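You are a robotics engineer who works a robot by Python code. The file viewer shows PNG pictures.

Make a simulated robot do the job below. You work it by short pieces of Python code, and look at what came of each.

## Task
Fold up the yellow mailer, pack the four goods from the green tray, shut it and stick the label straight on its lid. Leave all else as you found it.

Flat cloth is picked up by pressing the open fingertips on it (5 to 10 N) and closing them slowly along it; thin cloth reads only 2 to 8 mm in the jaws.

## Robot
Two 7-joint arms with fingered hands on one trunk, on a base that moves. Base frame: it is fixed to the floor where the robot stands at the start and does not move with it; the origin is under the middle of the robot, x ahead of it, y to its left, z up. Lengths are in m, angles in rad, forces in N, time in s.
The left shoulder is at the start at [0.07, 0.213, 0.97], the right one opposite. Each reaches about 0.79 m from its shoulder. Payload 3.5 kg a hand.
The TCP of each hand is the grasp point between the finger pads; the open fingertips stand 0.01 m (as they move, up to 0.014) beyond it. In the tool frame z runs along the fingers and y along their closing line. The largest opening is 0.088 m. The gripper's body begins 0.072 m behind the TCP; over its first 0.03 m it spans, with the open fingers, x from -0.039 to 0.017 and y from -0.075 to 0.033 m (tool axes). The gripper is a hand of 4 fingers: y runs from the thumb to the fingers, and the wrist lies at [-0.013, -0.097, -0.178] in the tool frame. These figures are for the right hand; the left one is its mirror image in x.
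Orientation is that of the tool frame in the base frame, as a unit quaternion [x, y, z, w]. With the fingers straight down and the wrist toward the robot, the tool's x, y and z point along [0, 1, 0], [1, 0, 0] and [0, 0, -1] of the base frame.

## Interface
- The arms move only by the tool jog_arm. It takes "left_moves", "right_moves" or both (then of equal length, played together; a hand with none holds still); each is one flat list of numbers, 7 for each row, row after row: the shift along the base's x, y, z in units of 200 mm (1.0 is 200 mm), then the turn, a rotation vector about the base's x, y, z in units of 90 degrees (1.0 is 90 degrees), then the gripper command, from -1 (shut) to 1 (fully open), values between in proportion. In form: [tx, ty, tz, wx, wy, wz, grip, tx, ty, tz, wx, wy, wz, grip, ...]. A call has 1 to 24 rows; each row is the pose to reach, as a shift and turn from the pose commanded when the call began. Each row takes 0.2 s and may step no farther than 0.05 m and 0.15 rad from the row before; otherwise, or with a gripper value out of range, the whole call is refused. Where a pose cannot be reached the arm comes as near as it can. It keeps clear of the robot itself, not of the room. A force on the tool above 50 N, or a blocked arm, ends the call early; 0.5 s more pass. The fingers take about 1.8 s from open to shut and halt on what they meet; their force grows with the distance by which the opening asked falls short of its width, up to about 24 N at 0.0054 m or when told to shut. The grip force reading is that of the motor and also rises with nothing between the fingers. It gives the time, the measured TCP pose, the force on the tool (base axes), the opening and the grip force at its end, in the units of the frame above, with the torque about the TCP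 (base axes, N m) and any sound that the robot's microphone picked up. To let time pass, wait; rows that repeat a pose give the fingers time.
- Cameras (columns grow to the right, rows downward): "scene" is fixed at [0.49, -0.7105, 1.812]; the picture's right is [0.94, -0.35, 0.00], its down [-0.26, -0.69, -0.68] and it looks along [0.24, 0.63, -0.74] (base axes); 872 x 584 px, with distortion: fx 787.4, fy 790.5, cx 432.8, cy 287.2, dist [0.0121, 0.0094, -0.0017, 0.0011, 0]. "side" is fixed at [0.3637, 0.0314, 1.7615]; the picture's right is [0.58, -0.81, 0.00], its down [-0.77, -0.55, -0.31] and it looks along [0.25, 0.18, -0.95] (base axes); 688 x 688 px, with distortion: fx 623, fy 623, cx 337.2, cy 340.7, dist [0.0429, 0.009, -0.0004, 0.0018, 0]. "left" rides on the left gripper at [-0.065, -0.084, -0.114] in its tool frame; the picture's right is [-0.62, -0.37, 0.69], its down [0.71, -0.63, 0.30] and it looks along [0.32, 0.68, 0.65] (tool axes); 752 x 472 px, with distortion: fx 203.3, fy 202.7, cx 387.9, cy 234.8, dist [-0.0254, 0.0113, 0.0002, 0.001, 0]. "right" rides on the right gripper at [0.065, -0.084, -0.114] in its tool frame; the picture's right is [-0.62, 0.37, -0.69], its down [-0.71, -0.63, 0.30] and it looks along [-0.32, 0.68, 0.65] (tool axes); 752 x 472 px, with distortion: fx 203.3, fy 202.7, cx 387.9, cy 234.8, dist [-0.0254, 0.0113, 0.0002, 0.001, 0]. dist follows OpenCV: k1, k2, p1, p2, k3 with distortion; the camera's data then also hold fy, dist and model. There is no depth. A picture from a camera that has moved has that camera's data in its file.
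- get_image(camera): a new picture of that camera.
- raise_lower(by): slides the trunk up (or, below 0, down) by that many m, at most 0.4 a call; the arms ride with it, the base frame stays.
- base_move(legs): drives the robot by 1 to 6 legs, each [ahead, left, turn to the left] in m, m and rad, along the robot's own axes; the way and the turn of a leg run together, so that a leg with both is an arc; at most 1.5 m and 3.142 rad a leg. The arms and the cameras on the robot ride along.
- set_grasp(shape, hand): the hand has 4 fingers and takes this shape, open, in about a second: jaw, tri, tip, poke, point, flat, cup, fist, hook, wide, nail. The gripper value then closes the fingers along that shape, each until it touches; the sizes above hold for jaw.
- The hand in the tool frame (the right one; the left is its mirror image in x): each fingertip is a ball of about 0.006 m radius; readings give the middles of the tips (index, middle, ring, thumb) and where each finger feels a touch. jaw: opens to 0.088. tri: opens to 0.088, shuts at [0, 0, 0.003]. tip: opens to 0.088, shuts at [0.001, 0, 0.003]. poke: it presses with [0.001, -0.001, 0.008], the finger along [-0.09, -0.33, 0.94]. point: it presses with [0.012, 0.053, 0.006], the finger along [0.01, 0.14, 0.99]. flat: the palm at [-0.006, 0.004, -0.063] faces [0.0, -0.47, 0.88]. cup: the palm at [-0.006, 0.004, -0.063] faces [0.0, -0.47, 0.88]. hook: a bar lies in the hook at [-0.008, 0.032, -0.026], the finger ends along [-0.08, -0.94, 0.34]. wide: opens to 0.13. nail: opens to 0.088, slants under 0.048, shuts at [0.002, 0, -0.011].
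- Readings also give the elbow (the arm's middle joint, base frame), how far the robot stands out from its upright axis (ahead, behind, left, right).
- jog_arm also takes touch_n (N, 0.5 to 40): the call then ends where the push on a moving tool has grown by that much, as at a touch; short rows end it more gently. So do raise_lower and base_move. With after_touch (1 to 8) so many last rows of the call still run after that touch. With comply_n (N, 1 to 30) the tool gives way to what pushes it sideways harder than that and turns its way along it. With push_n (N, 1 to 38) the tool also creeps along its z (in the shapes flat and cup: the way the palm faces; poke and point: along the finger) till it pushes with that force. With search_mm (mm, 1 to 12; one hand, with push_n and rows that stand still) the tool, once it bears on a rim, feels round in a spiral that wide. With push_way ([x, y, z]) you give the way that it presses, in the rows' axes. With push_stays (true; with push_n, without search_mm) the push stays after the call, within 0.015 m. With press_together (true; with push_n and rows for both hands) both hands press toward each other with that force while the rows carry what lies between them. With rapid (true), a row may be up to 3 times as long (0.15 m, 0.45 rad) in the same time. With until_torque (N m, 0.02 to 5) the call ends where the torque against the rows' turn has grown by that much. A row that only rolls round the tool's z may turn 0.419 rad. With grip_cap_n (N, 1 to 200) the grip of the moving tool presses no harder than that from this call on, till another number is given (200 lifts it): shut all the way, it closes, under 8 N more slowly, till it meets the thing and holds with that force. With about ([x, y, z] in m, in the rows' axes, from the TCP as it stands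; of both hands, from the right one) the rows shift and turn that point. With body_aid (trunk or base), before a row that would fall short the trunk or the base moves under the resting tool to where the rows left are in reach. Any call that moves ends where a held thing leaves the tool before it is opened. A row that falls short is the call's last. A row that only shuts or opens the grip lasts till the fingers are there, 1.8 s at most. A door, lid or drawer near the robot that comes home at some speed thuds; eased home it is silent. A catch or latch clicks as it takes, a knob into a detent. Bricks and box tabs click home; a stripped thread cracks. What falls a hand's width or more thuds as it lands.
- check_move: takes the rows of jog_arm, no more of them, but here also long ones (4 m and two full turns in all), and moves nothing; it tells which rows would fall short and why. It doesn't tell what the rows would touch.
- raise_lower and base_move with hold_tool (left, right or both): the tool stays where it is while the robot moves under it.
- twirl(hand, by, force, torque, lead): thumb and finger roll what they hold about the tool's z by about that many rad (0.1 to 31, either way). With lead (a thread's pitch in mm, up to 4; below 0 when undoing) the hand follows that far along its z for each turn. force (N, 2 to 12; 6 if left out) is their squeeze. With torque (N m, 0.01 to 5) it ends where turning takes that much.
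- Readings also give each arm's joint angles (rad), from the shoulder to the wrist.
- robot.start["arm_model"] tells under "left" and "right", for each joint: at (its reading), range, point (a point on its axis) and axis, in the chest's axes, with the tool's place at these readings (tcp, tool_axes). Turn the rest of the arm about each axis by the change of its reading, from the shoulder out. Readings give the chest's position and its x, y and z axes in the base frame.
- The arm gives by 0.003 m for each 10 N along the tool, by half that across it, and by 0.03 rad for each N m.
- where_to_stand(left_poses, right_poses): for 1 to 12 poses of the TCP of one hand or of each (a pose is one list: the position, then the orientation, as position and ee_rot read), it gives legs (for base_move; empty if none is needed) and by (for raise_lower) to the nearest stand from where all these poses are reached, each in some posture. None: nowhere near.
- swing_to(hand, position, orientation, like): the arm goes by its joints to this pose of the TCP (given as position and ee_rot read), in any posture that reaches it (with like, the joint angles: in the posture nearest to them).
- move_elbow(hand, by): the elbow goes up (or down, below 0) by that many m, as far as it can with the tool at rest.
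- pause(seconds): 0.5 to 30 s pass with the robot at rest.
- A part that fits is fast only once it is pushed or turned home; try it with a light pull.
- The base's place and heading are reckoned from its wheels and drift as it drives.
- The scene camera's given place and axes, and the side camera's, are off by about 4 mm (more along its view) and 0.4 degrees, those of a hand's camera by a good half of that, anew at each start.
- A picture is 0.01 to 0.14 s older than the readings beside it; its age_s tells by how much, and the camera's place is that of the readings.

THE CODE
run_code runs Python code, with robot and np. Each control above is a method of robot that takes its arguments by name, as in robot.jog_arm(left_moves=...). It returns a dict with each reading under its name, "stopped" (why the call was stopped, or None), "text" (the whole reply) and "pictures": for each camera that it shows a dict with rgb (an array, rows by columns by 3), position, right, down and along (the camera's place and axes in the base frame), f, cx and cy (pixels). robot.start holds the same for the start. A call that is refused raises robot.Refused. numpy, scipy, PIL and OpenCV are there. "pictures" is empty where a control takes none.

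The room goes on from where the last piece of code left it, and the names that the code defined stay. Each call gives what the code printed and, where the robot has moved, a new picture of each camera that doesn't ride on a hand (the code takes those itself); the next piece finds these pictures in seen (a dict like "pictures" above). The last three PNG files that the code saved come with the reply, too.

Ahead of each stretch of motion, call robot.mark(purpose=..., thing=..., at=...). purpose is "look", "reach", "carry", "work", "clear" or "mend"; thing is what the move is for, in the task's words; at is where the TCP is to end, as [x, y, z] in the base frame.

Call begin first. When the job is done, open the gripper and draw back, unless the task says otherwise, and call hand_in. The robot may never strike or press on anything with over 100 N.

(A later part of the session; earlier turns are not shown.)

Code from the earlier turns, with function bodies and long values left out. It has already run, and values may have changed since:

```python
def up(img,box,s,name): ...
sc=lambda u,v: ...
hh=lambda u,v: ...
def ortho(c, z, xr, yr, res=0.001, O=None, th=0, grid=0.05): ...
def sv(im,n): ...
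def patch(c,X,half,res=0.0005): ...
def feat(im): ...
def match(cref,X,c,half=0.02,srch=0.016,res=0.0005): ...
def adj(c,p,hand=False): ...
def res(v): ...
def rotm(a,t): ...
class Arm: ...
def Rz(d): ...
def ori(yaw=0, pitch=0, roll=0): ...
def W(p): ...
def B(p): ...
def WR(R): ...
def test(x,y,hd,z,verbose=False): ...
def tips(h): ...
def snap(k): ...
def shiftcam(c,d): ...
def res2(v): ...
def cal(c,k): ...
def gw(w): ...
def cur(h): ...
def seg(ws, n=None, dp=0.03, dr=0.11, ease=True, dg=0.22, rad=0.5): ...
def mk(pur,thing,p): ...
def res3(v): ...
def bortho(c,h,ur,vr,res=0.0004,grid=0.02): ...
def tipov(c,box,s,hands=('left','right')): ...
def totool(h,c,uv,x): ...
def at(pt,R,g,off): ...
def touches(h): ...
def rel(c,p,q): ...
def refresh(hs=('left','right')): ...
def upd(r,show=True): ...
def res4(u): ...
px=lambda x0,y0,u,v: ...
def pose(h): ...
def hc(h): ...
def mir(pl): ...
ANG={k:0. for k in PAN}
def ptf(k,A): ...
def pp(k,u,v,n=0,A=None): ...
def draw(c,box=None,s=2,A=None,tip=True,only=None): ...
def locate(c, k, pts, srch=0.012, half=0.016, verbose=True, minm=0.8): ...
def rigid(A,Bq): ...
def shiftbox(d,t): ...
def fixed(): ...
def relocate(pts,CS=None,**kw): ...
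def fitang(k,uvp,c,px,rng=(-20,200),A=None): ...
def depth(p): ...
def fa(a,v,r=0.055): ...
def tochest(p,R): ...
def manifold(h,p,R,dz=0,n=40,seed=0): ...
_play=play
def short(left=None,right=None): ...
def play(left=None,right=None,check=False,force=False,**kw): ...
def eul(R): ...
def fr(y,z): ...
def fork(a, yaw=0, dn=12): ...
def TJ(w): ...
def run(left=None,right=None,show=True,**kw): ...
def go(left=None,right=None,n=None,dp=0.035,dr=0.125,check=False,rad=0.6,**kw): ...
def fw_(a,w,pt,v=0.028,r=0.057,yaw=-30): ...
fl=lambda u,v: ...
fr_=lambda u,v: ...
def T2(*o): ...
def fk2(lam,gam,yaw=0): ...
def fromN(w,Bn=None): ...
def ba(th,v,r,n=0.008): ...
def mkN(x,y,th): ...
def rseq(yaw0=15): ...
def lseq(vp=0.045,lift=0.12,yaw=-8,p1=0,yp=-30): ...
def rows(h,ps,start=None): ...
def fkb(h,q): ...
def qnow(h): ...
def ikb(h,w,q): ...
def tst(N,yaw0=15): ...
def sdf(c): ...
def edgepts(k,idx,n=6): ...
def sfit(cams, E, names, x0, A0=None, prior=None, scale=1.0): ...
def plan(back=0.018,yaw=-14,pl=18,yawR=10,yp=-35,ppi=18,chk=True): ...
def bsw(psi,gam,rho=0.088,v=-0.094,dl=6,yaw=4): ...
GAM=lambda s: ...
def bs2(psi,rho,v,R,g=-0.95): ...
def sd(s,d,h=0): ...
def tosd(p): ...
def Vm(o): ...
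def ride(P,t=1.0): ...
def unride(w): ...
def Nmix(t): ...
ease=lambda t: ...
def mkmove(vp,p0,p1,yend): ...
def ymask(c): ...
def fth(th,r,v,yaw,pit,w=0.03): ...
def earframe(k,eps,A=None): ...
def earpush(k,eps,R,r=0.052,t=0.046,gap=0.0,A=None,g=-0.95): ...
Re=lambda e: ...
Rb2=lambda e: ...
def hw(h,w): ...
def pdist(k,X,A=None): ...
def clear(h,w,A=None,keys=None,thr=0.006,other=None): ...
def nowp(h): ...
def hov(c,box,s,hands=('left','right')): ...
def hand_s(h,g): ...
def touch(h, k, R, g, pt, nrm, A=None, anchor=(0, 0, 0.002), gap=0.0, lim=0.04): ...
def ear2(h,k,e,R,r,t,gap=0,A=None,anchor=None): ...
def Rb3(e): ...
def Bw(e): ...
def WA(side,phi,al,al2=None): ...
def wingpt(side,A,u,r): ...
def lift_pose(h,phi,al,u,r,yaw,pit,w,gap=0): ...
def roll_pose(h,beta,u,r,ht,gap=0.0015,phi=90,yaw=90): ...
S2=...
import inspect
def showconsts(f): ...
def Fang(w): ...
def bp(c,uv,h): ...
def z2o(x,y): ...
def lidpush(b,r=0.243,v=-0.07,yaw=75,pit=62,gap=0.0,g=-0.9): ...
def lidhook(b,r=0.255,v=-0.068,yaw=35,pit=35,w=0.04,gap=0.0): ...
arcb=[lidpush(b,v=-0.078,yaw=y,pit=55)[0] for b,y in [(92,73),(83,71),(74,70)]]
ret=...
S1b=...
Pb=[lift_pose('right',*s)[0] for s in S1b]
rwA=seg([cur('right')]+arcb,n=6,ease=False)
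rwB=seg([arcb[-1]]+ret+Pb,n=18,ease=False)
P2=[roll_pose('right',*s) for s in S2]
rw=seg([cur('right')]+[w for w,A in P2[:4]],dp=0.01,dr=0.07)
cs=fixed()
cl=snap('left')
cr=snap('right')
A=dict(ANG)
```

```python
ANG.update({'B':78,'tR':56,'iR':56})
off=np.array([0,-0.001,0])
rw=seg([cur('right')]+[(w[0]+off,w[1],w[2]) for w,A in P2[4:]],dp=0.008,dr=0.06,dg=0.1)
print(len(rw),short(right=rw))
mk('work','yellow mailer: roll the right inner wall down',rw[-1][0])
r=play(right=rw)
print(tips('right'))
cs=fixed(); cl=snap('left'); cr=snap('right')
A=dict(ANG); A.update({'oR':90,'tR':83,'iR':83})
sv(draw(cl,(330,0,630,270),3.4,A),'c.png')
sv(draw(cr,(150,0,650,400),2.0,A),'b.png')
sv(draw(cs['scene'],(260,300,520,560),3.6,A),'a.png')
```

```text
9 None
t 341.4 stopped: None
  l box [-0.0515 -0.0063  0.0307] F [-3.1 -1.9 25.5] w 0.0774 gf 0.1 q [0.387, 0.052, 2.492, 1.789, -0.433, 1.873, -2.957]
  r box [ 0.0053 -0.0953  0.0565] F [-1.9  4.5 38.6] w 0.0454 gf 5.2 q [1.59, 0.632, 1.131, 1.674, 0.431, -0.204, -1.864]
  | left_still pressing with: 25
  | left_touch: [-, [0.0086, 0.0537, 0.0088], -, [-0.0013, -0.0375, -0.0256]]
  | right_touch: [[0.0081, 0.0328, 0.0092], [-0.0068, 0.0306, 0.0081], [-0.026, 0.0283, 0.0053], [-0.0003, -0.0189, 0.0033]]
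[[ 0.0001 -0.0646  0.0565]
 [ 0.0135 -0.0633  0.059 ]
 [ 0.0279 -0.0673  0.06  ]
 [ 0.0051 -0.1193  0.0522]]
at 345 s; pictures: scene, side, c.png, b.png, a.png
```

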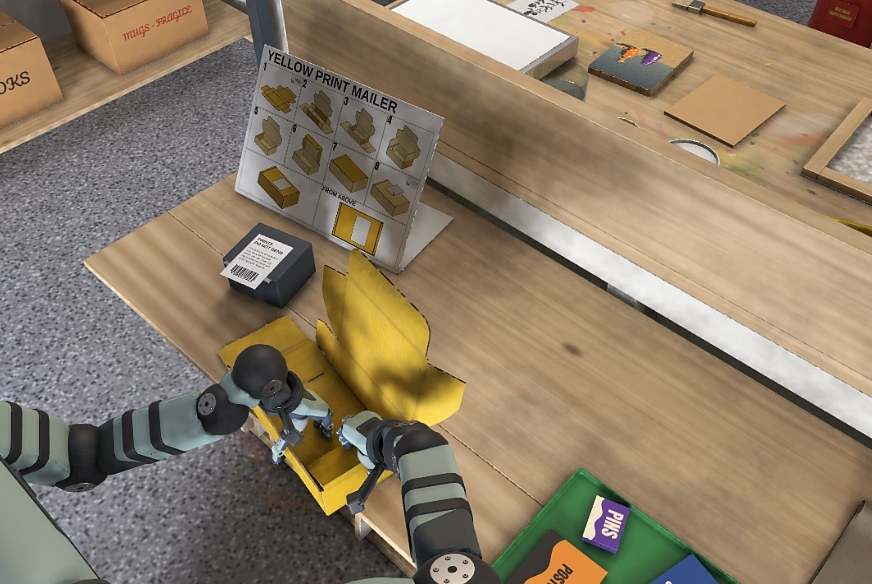

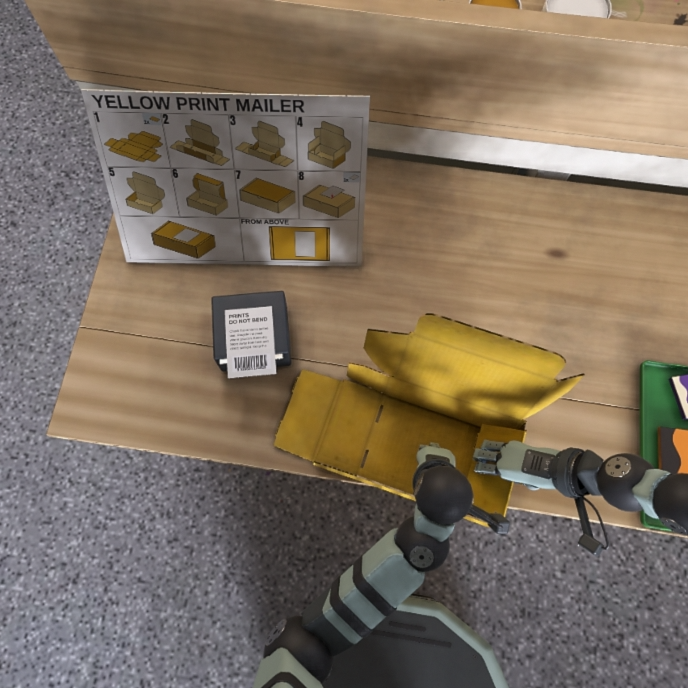

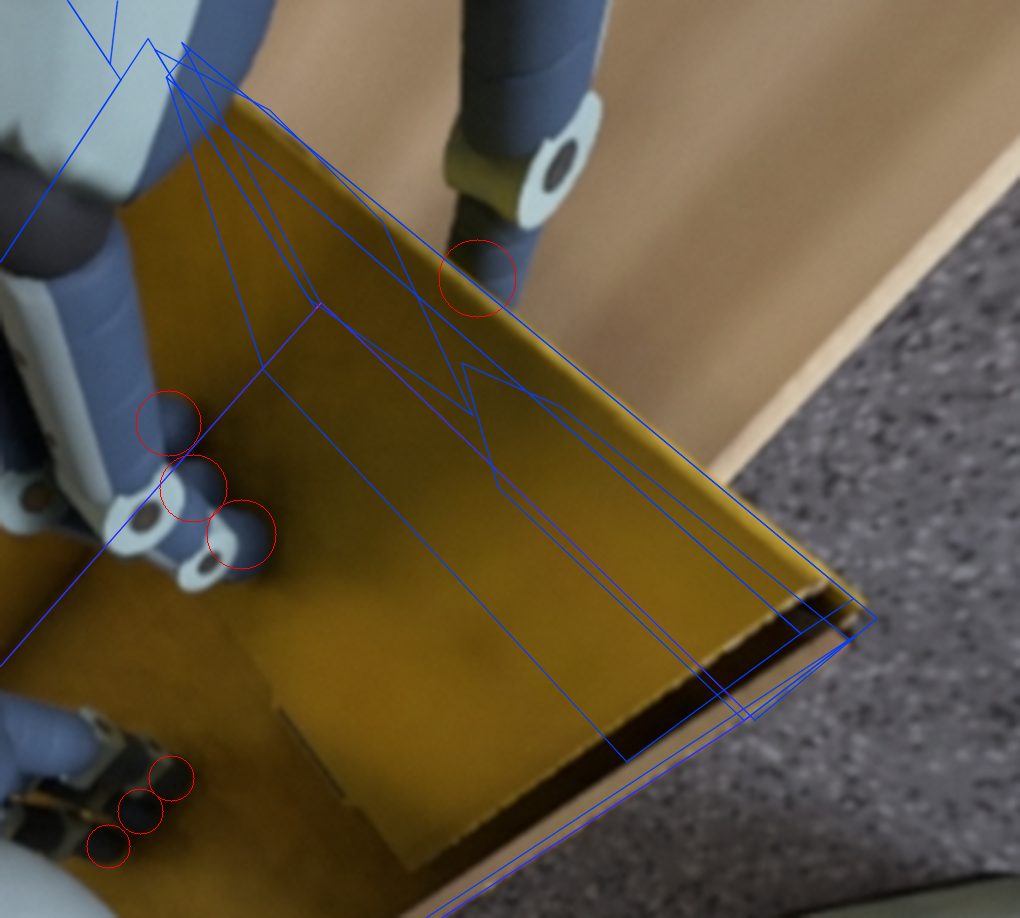

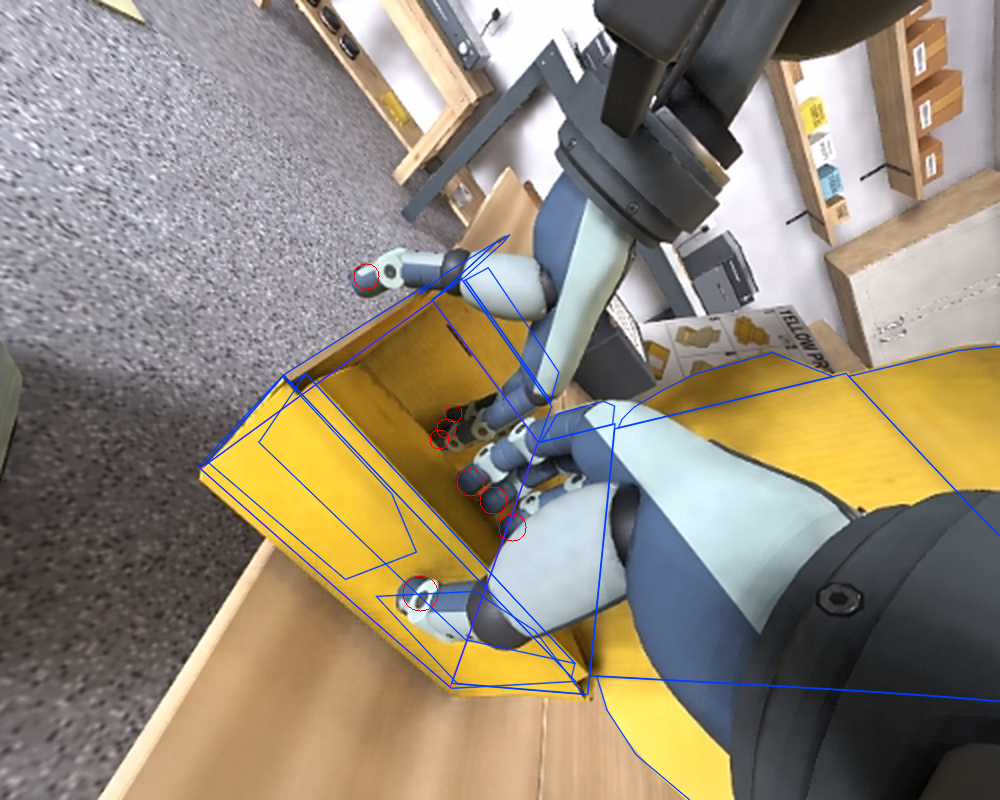

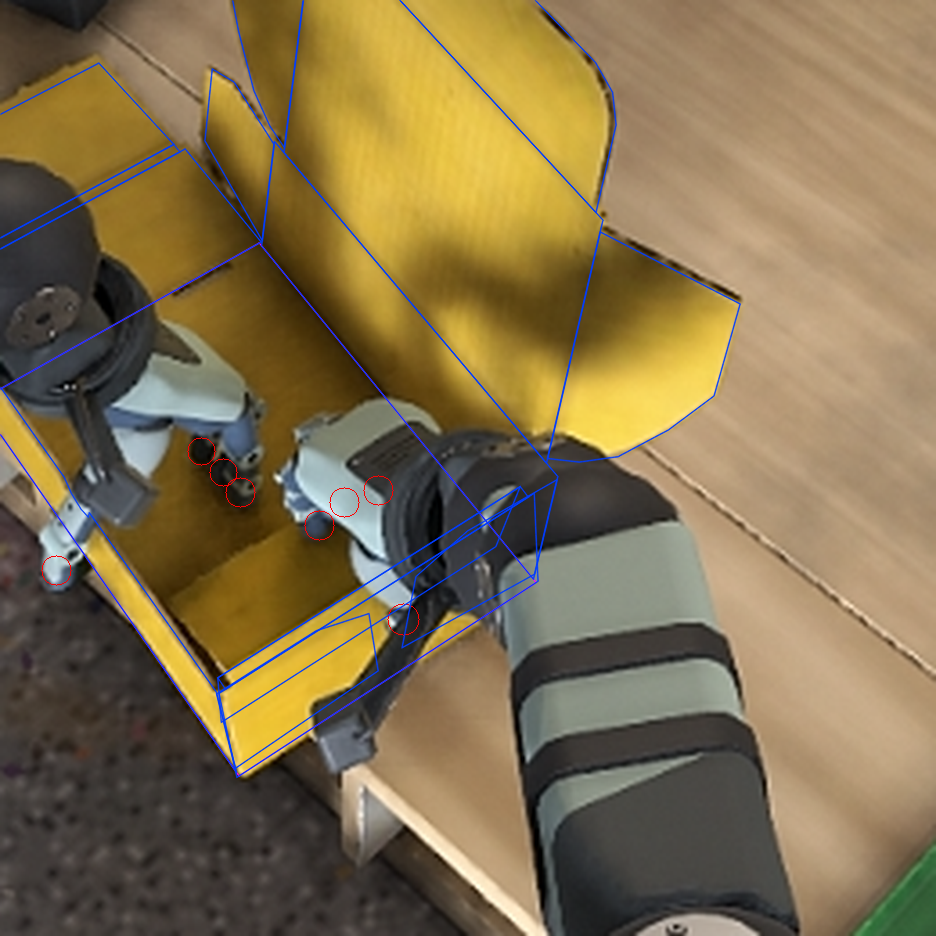

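```python
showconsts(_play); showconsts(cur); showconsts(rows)
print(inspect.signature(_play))
cmdR=rw[-1]
print(cur('right')[0], eul(cur('right')[1]), cmdR[0], eul(cmdR[1]))
```

```text
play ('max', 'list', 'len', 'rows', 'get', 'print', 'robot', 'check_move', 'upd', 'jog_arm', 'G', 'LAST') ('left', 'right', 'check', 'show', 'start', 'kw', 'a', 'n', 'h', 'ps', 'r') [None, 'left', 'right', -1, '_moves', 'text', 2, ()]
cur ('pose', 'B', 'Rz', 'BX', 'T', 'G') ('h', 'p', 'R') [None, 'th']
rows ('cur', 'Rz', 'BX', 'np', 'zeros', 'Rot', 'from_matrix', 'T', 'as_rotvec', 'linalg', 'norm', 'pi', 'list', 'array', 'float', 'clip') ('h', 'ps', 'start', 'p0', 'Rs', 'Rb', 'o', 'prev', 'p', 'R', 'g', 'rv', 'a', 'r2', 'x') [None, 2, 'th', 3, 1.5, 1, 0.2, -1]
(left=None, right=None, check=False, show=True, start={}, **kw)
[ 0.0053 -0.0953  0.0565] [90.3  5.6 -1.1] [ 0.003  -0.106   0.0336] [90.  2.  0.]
at 345 s; pictures: none, as the robot has not moved
```

```python
t112=P2[3][0]
rw=seg([cmdR,(P2[5][0][0]+off,P2[5][0][1],P2[5][0][2]),(P2[4][0][0]+off,P2[4][0][1],P2[4][0][2]),(t112[0]+off+np.array([0,0,0.001]),t112[1],t112[2])],n=6)
mk('mend','yellow mailer: ease the wedged right side wall',rw[-1][0])
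r=play(right=rw,start={'right':cmdR},force=True)
cmdR=rw[-1]; print(cmdR[0],cur('right')[0])
print(tips('right'))
cs=fixed(); cl=snap('left'); cr=snap('right')
up(cl['rgb'],(520,130,620,220),10,'c.png')
up(cr['rgb'],(380,280,500,380),9,'b.png')
up(cs['scene']['rgb'],(370,400,450,470),12,'a.png')
```

```text
t 348.4 stopped: None
  l box [-0.0482 -0.0068  0.0292] F [-2.2 -0.2 26.4] w 0.0746 gf 0.0 q [0.389, 0.052, 2.492, 1.791, -0.433, 1.874, -2.955]
  r box [ 0.0027 -0.0953  0.0542] F [0.7 0.5 1.7] w 0.0482 gf 0.0 q [1.419, 0.766, 1.199, 1.674, 0.197, -0.316, -1.972]
  | left_still pressing with: 25
  | left_touch: [-, [0.0079, 0.05, 0.0093], -, [-0.0029, -0.0373, -0.0267]]
  | right_touch: [[0.005, 0.0264, 0.0068], [-0.0099, 0.0278, 0.0081], -, -]
[ 0.003  -0.095   0.0569] [ 0.0027 -0.0953  0.0542]
[[-0.0018 -0.0662  0.0619]
 [ 0.0112 -0.0662  0.0613]
 [ 0.0257 -0.0677  0.065 ]
 [ 0.0016 -0.1237  0.0411]]
at 352 s; pictures: scene, side, c.png, b.png, a.png
```

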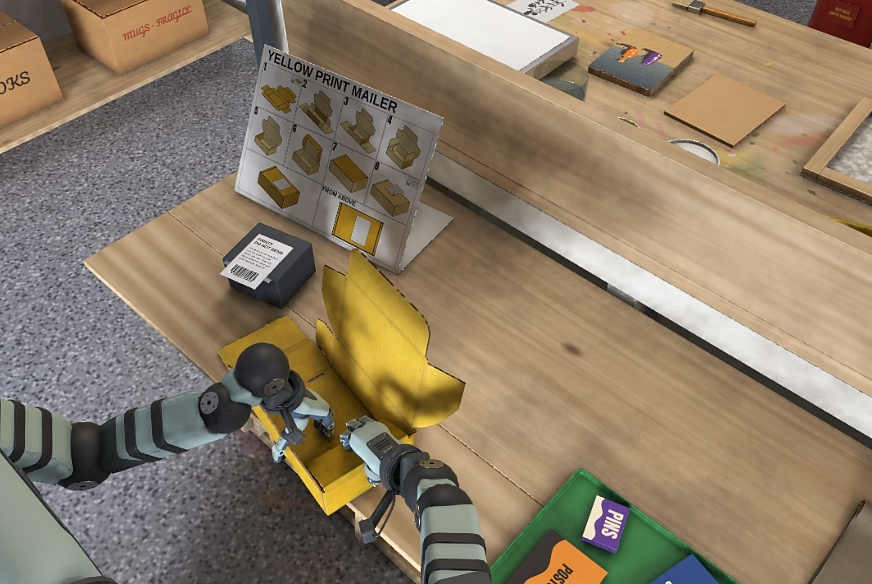

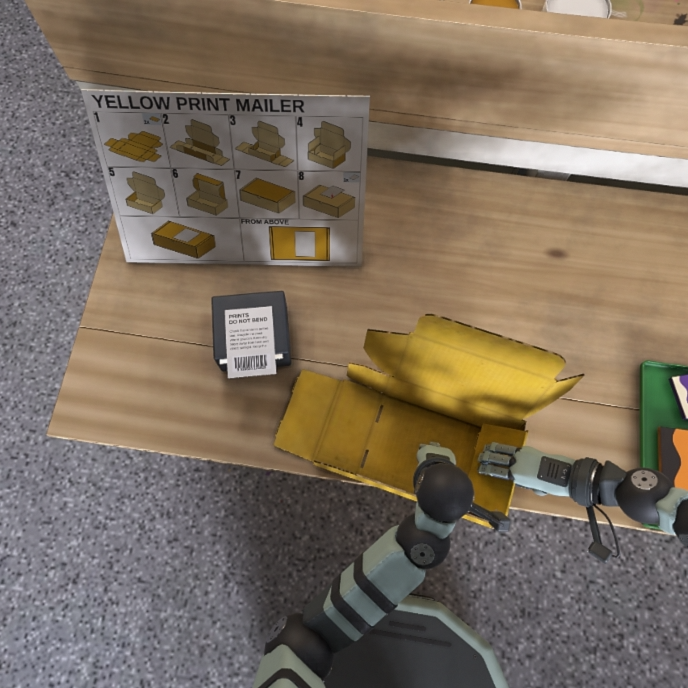

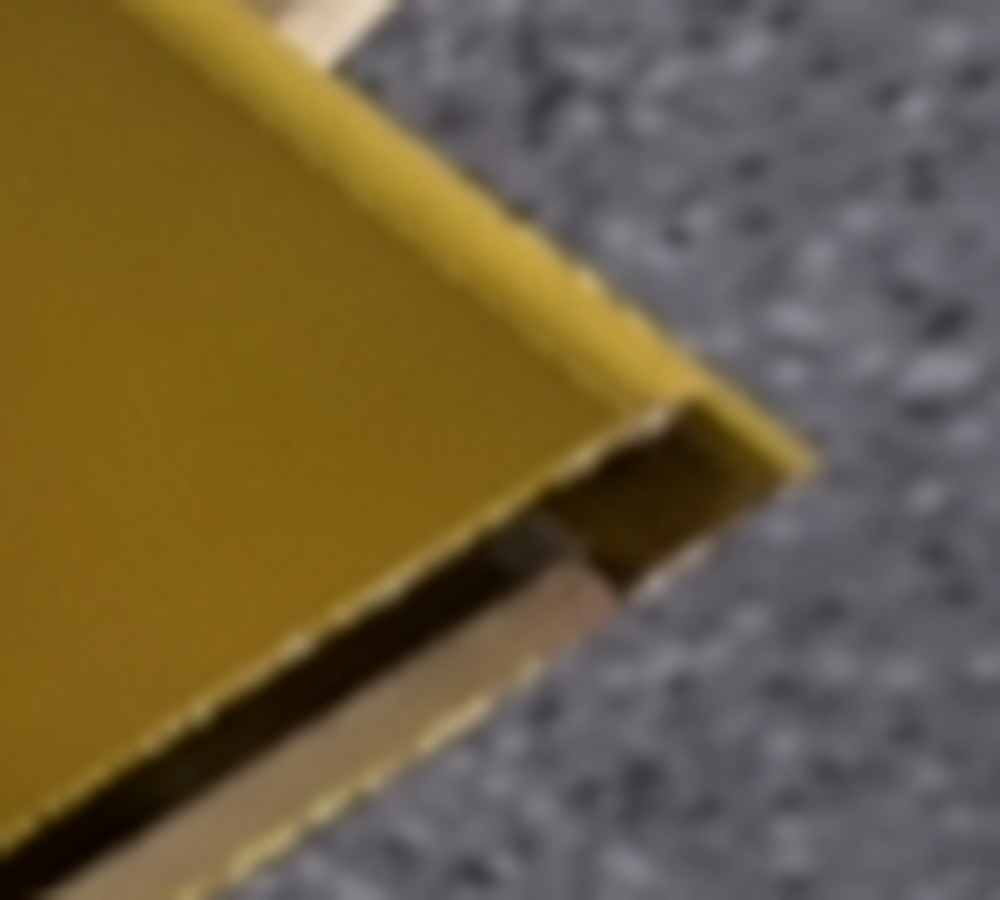

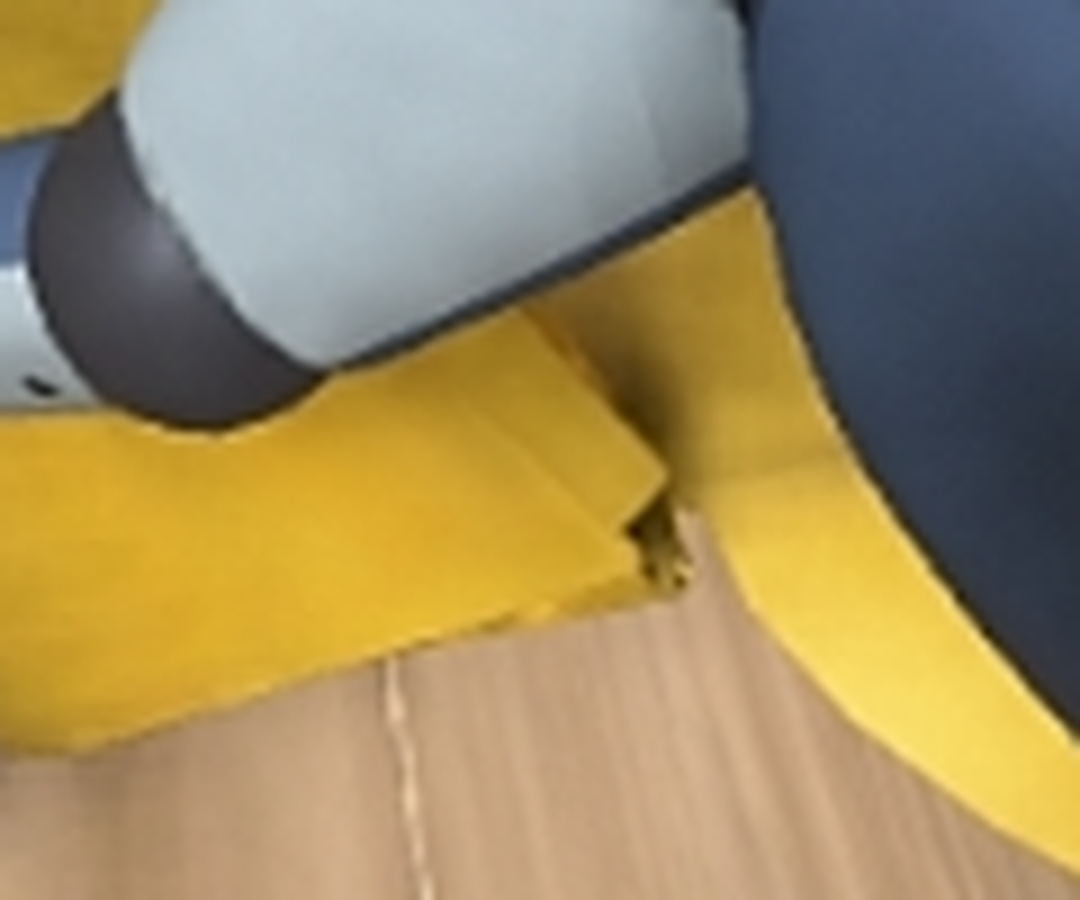

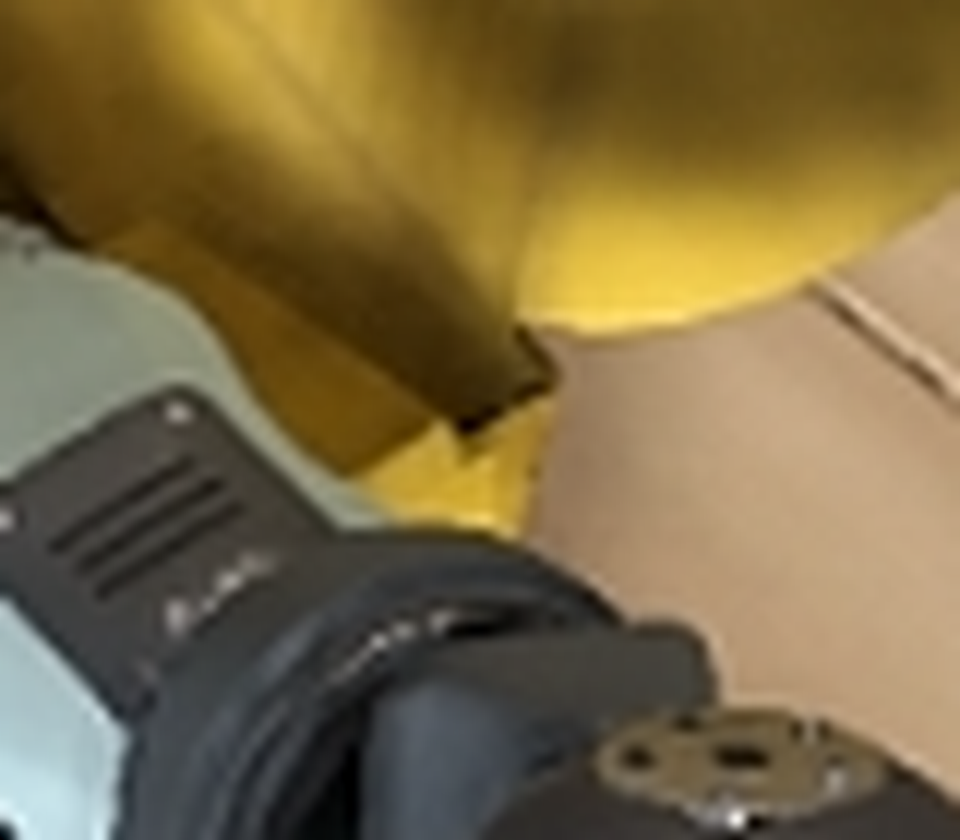

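```python
from scipy.optimize import least_squares as lsq
def tf(h,u,th,fg,yaw=90):
    # pose with thumb-tip centre at (v,h)=th and middle-tip centre at fg
    m=1 if h=='right' else -1
    def f(x):
        X,r_,N=hw(h,(np.zeros(3),ori(m*yaw,x[0]),x[1])); N=list(N)
        d=X[N.index('mtip')]-X[N.index('ttip')]
        return (d[1:]-(np.array(fg)-np.array(th)))*1000
    d=np.array(fg)-np.array(th)
    s=lsq(f,[np.degrees(np.arctan2(d[1],m*d[0])),np.clip(gw(np.hypot(*d)-0.0125),-0.99,0.99)],bounds=([-90,-1],[90,1]),diff_step=1e-3)
    R=ori(m*yaw,s.x[0]); X,r_,N=hw(h,(np.zeros(3),R,s.x[1])); N=list(N)
    p=np.array([u,fg[0],fg[1]])-X[N.index('mtip')]
    return (p,R,float(s.x[1]))
Q=[tf('right',0.012,a,b) for a,b in [((-0.1205,0.046),(-0.069,0.074)),((-0.1203,0.053),(-0.078,0.087)),((-0.1203,0.06),(-0.094,0.089)),((-0.1203,0.068),(-0.1085,0.0855))]]
A=dict(ANG); A.update({'oR':90,'tR':25,'iR':53,'B':78.5})
for w in Q:
    print(np.round(w[0],4),eul(w[1]),round(w[2],2),clear('right',w,A,thr=0.012,other=nowp('left')))
X,r_,N=hw('right',Q[-1])
for n in ['itip','mtip','rtip','idip','mdip','ttip','tip','wrist','cam']:
    i=list(N).index(n); print(n,np.round(X[i],4),r_[i])
print(pp('iR',0,-0.1872,0,A),pp('iR',0,-0.1872,0.002,A),pp('iR',0,-0.1872,-0.002,A),pp('oR',0,-0.1815,0,A))
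rw=seg([cmdR]+Q,dp=0.008,dr=0.08,dg=0.13); print(len(rw),short(right=rw))
```

```text
[ 0.003  -0.0958  0.0623] [90.  29.5  0. ] 0.05 ['eFR:ttip 6', 'eBR:ttip 4', 'oR:ttip 0', 'iR:idip -8']
[ 0.003  -0.1006  0.0721] [90.  39.8  0. ] -0.05 ['eFR:ttip 6', 'eBR:ttip 5', 'oR:ttip 0', 'tR:ttip 11', 'iR:itip -3']
[ 0.003  -0.1089  0.0763] [90.  49.3  0. ] -0.39 ['eFR:ttip 8', 'eBR:ttip 6', 'oR:ttip 0', 'tR:ttip 5', 'iR:itip 3']
[ 0.003  -0.1164  0.0783] [90.  58.7  0. ] -0.8 ['eBR:ttip 7', 'oR:ttip 0', 'tR:ttip 1', 'iR:itip 2']
itip [-0.002  -0.1085  0.0855] 0.0063
mtip [ 0.012  -0.1085  0.0855] 0.0063
rtip [ 0.026  -0.1111  0.0871] 0.0063
idip [-0.002  -0.1124  0.096 ] 0.007
mdip [ 0.012  -0.1098  0.1003] 0.007
ttip [ 0.003  -0.1203  0.068 ] 0.007
tip [ 0.003  -0.1329  0.0684] 0.008
wrist [ 0.016  -0.3189  0.0878] 0.038
cam [-0.069  -0.2684  0.063 ] 0.017
[ 0.     -0.1096  0.0756] [ 0.     -0.1092  0.0736] [ 0.     -0.11    0.0775] [ 0.     -0.112   0.0704]
13 None
at 354 s; pictures: scene, side
```

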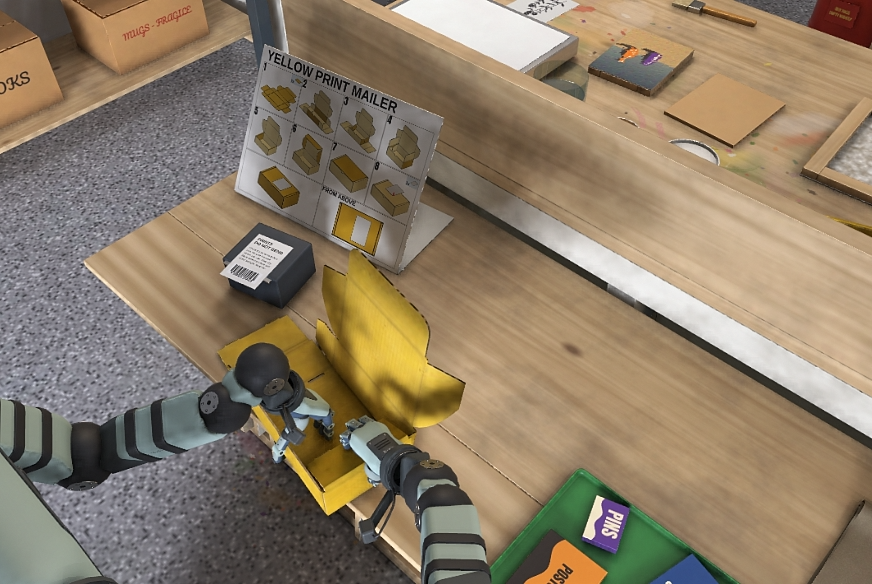

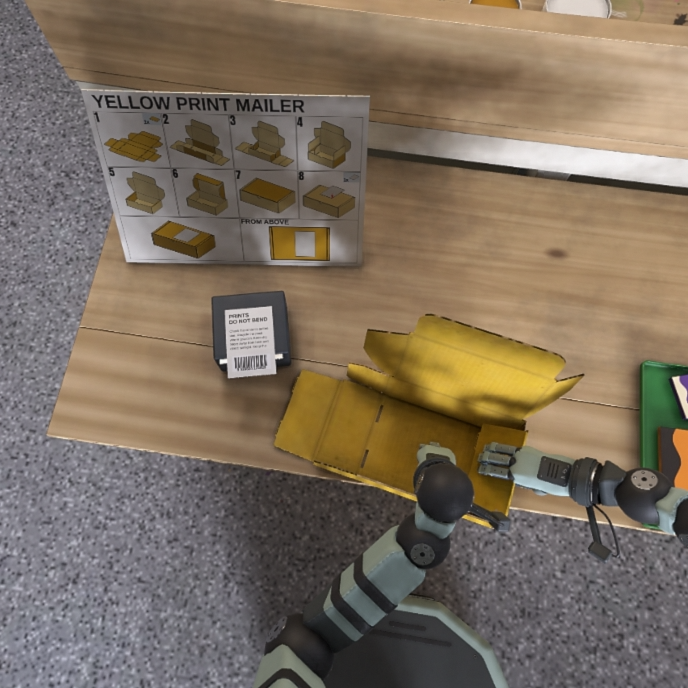

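```python
rw=seg([cur('right')]+Q,dp=0.008,dr=0.08,dg=0.13)
mk('work','yellow mailer: press the top of the right side wall down',rw[-1][0])
r=play(right=rw)
print(tips('right'))
cs=fixed(); cl=snap('left'); cr=snap('right')
A=dict(ANG); A.update({'oR':90,'tR':25,'iR':55,'B':78.5})
sv(draw(cl,(330,0,630,270),3.4,A),'c.png')
sv(draw(cr,(250,150,520,380),4.0,A),'b.png')
sv(draw(cs['scene'],(260,300,520,560),3.6,A),'a.png')
```

```text
t 358.5 stopped: None
  l box [-0.0486 -0.0076  0.0306] F [-6.9 -1.2 26.1] w 0.0753 gf 0.0 q [0.389, 0.054, 2.491, 1.792, -0.433, 1.88, -2.953]
  r box [ 0.0024 -0.1155  0.0777] F [ 1.4 -2.7 -0.7] w 0.0175 gf 4.4 q [0.949, 0.817, 1.422, 1.41, -0.456, -0.853, -1.943]
  | left_still pressing with: 25
  | left_touch: [-, [0.0081, 0.0521, 0.0087], -, [-0.0021, -0.0382, -0.0252]]
  | right_touch: [-, -, -, [-0.0007, -0.0089, 0.0074]]
[[-0.0018 -0.1083  0.0861]
 [ 0.0117 -0.1052  0.0879]
 [ 0.0255 -0.1097  0.086 ]
 [ 0.0019 -0.1198  0.0679]]
at 362 s; pictures: scene, side, c.png, b.png, a.png
```

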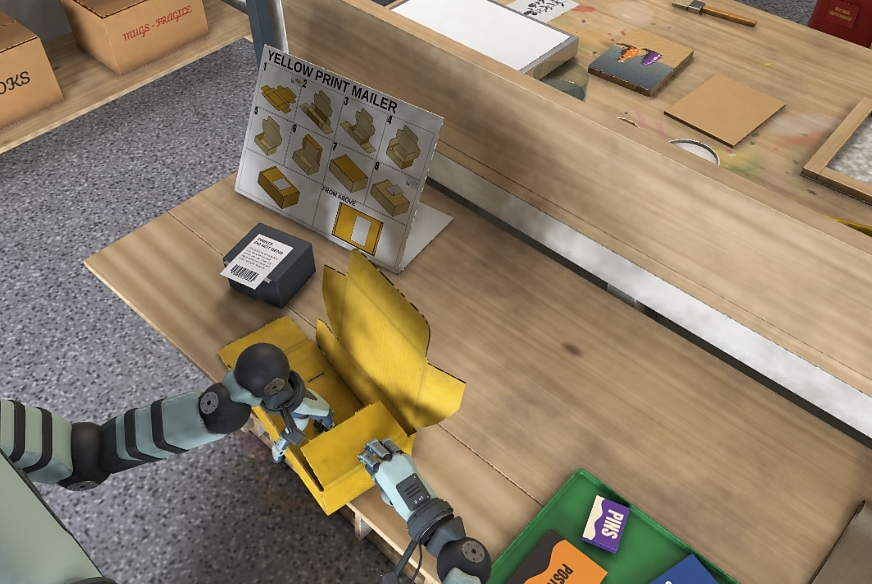

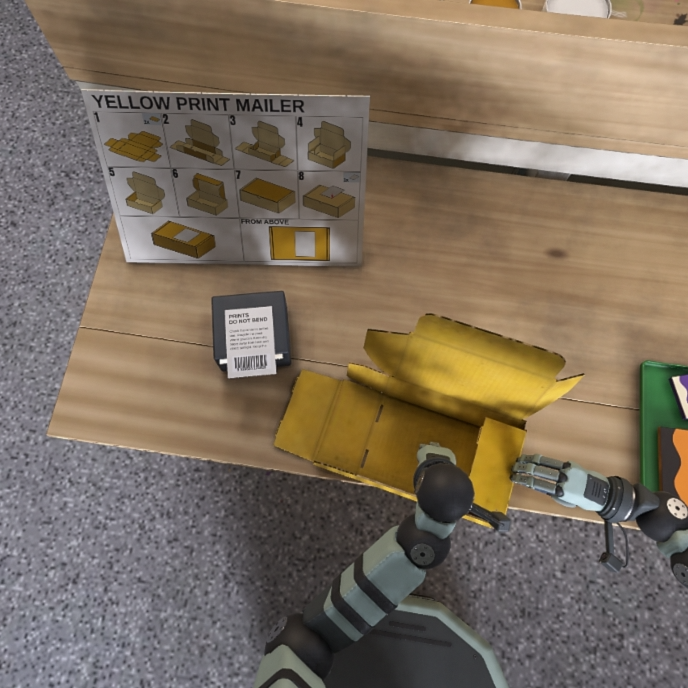

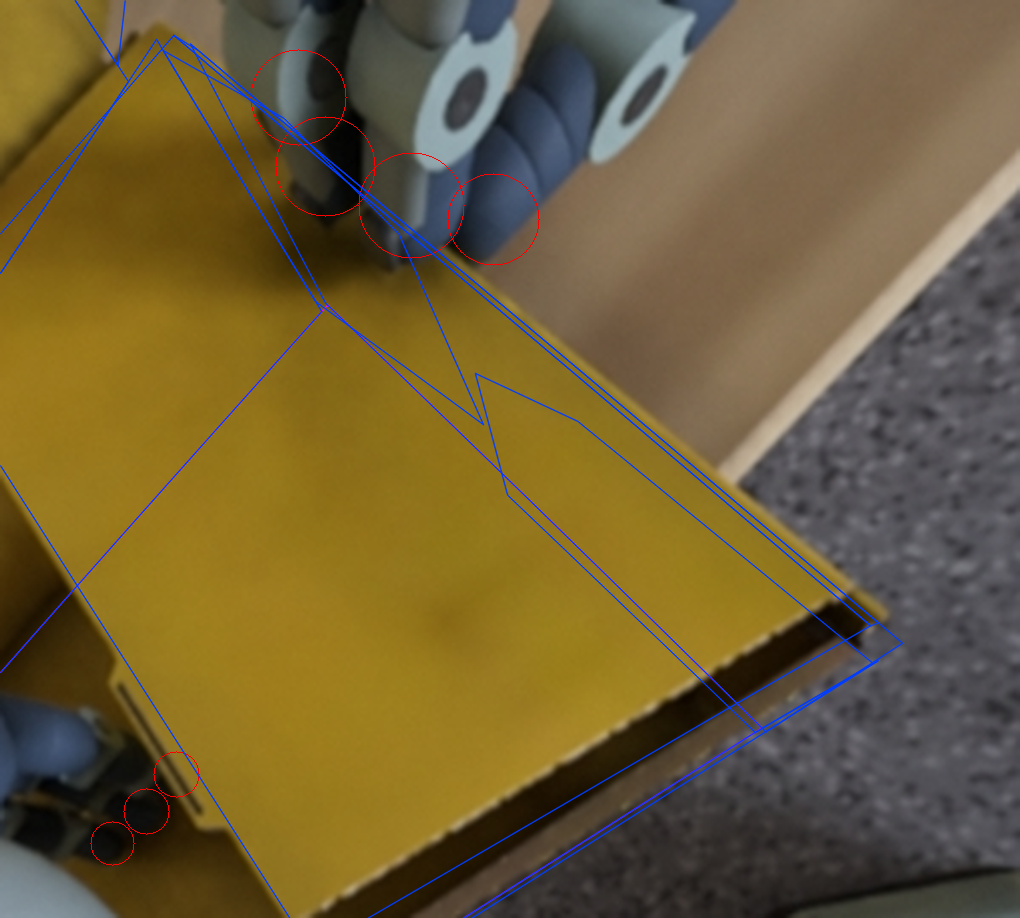

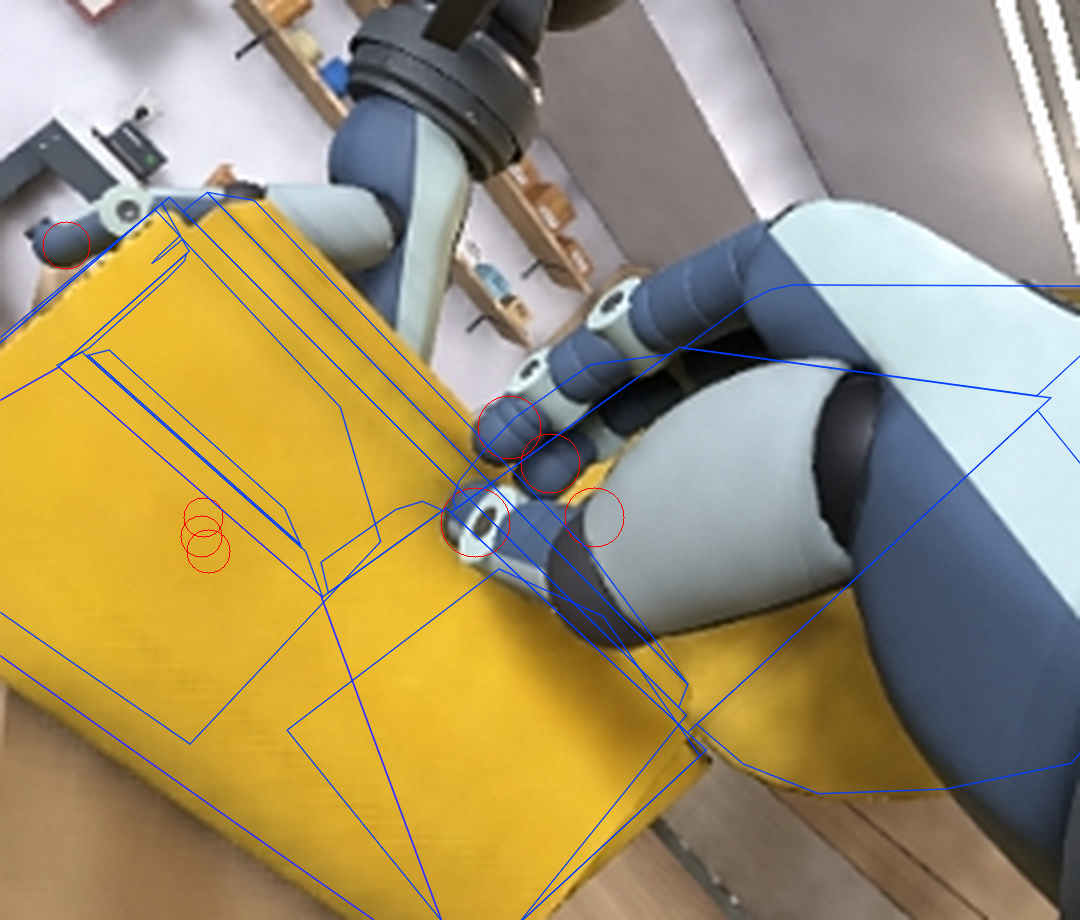

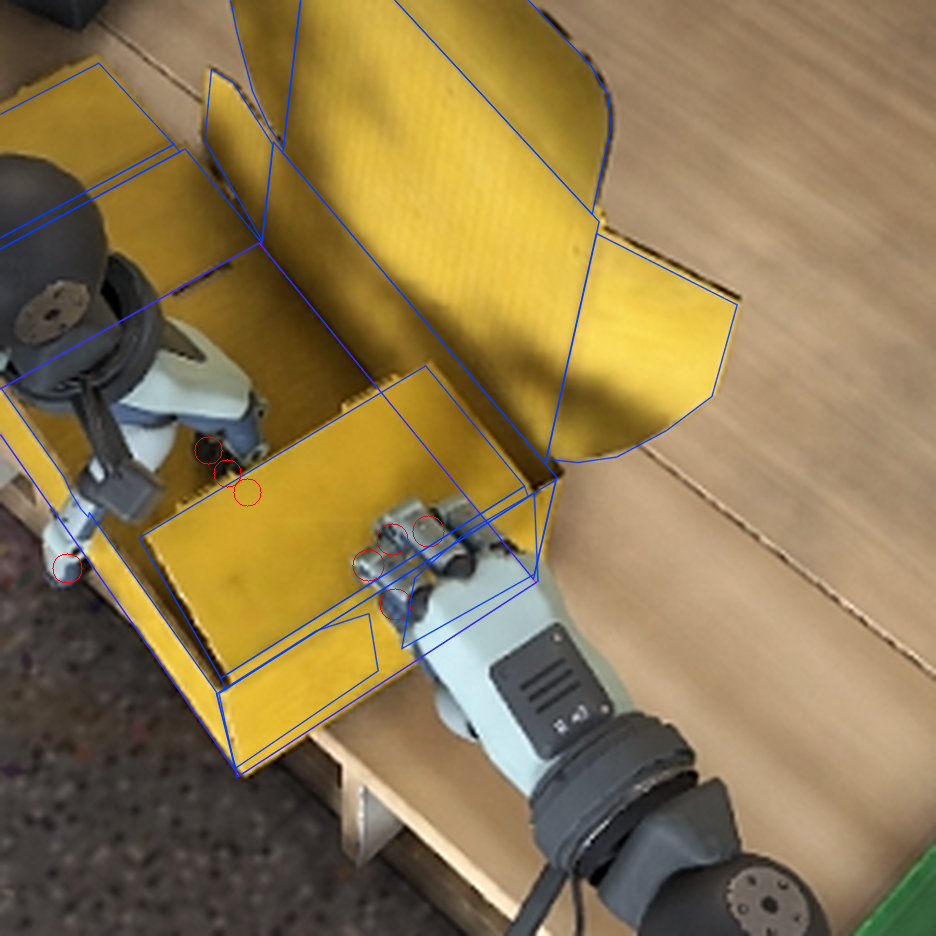

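```python
w=cur('right')
mk('work','yellow mailer: press the top of the right side wall down',w[0]+np.array([0,0,-0.008]))
r=play(right=[w]*6,push_n=20,push_way=[0,0,-1],push_stays=True)
print(tips('right'))
cs=fixed(); cl=snap('left'); cr=snap('right')
A=dict(ANG); A.update({'oR':90,'tR':60,'iR':55,'B':82})
sv(draw(cl,(330,0,630,270),3.4,A),'c.png')
sv(draw(cr,(250,150,520,380),4.0,A),'b.png')
sv(draw(cs['scene'],(260,230,520,560),3.0,A),'a.png')
```

```text
t 364.6 stopped: None
  l box [-0.0505 -0.0078  0.032 ] F [-3.1 -0.  23.5] w 0.0748 gf 0.0 q [0.389, 0.054, 2.491, 1.791, -0.433, 1.878, -2.951]
  r box [ 0.0031 -0.117   0.0675] F [-2.2 -4.6 17.2] w 0.0146 gf 5.1 q [0.906, 0.78, 1.442, 1.34, -0.501, -0.901, -1.939]
  | left_mean force: [-4.16, -1.43, 23.89]
  | left_still pressing with: 25
  | left_touch: [-, [0.0071, 0.0545, 0.0089], -, [-0.0027, -0.037, -0.0258]]
  | right_mean force: [-0.25, -3.93, 11.24]
  | right_still pressing with: 20
  | right_touch: [[0.0053, 0.0107, 0.0055], [-0.0085, 0.0117, 0.0067], [-0.0254, 0.0107, 0.0064], [0.0021, -0.0064, 0.0073]]
[[-0.0021 -0.1076  0.0775]
 [ 0.0123 -0.107   0.0783]
 [ 0.0265 -0.1092  0.0774]
 [ 0.0037 -0.1209  0.0626]]
at 368 s; pictures: scene, side, c.png, b.png, a.png
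```

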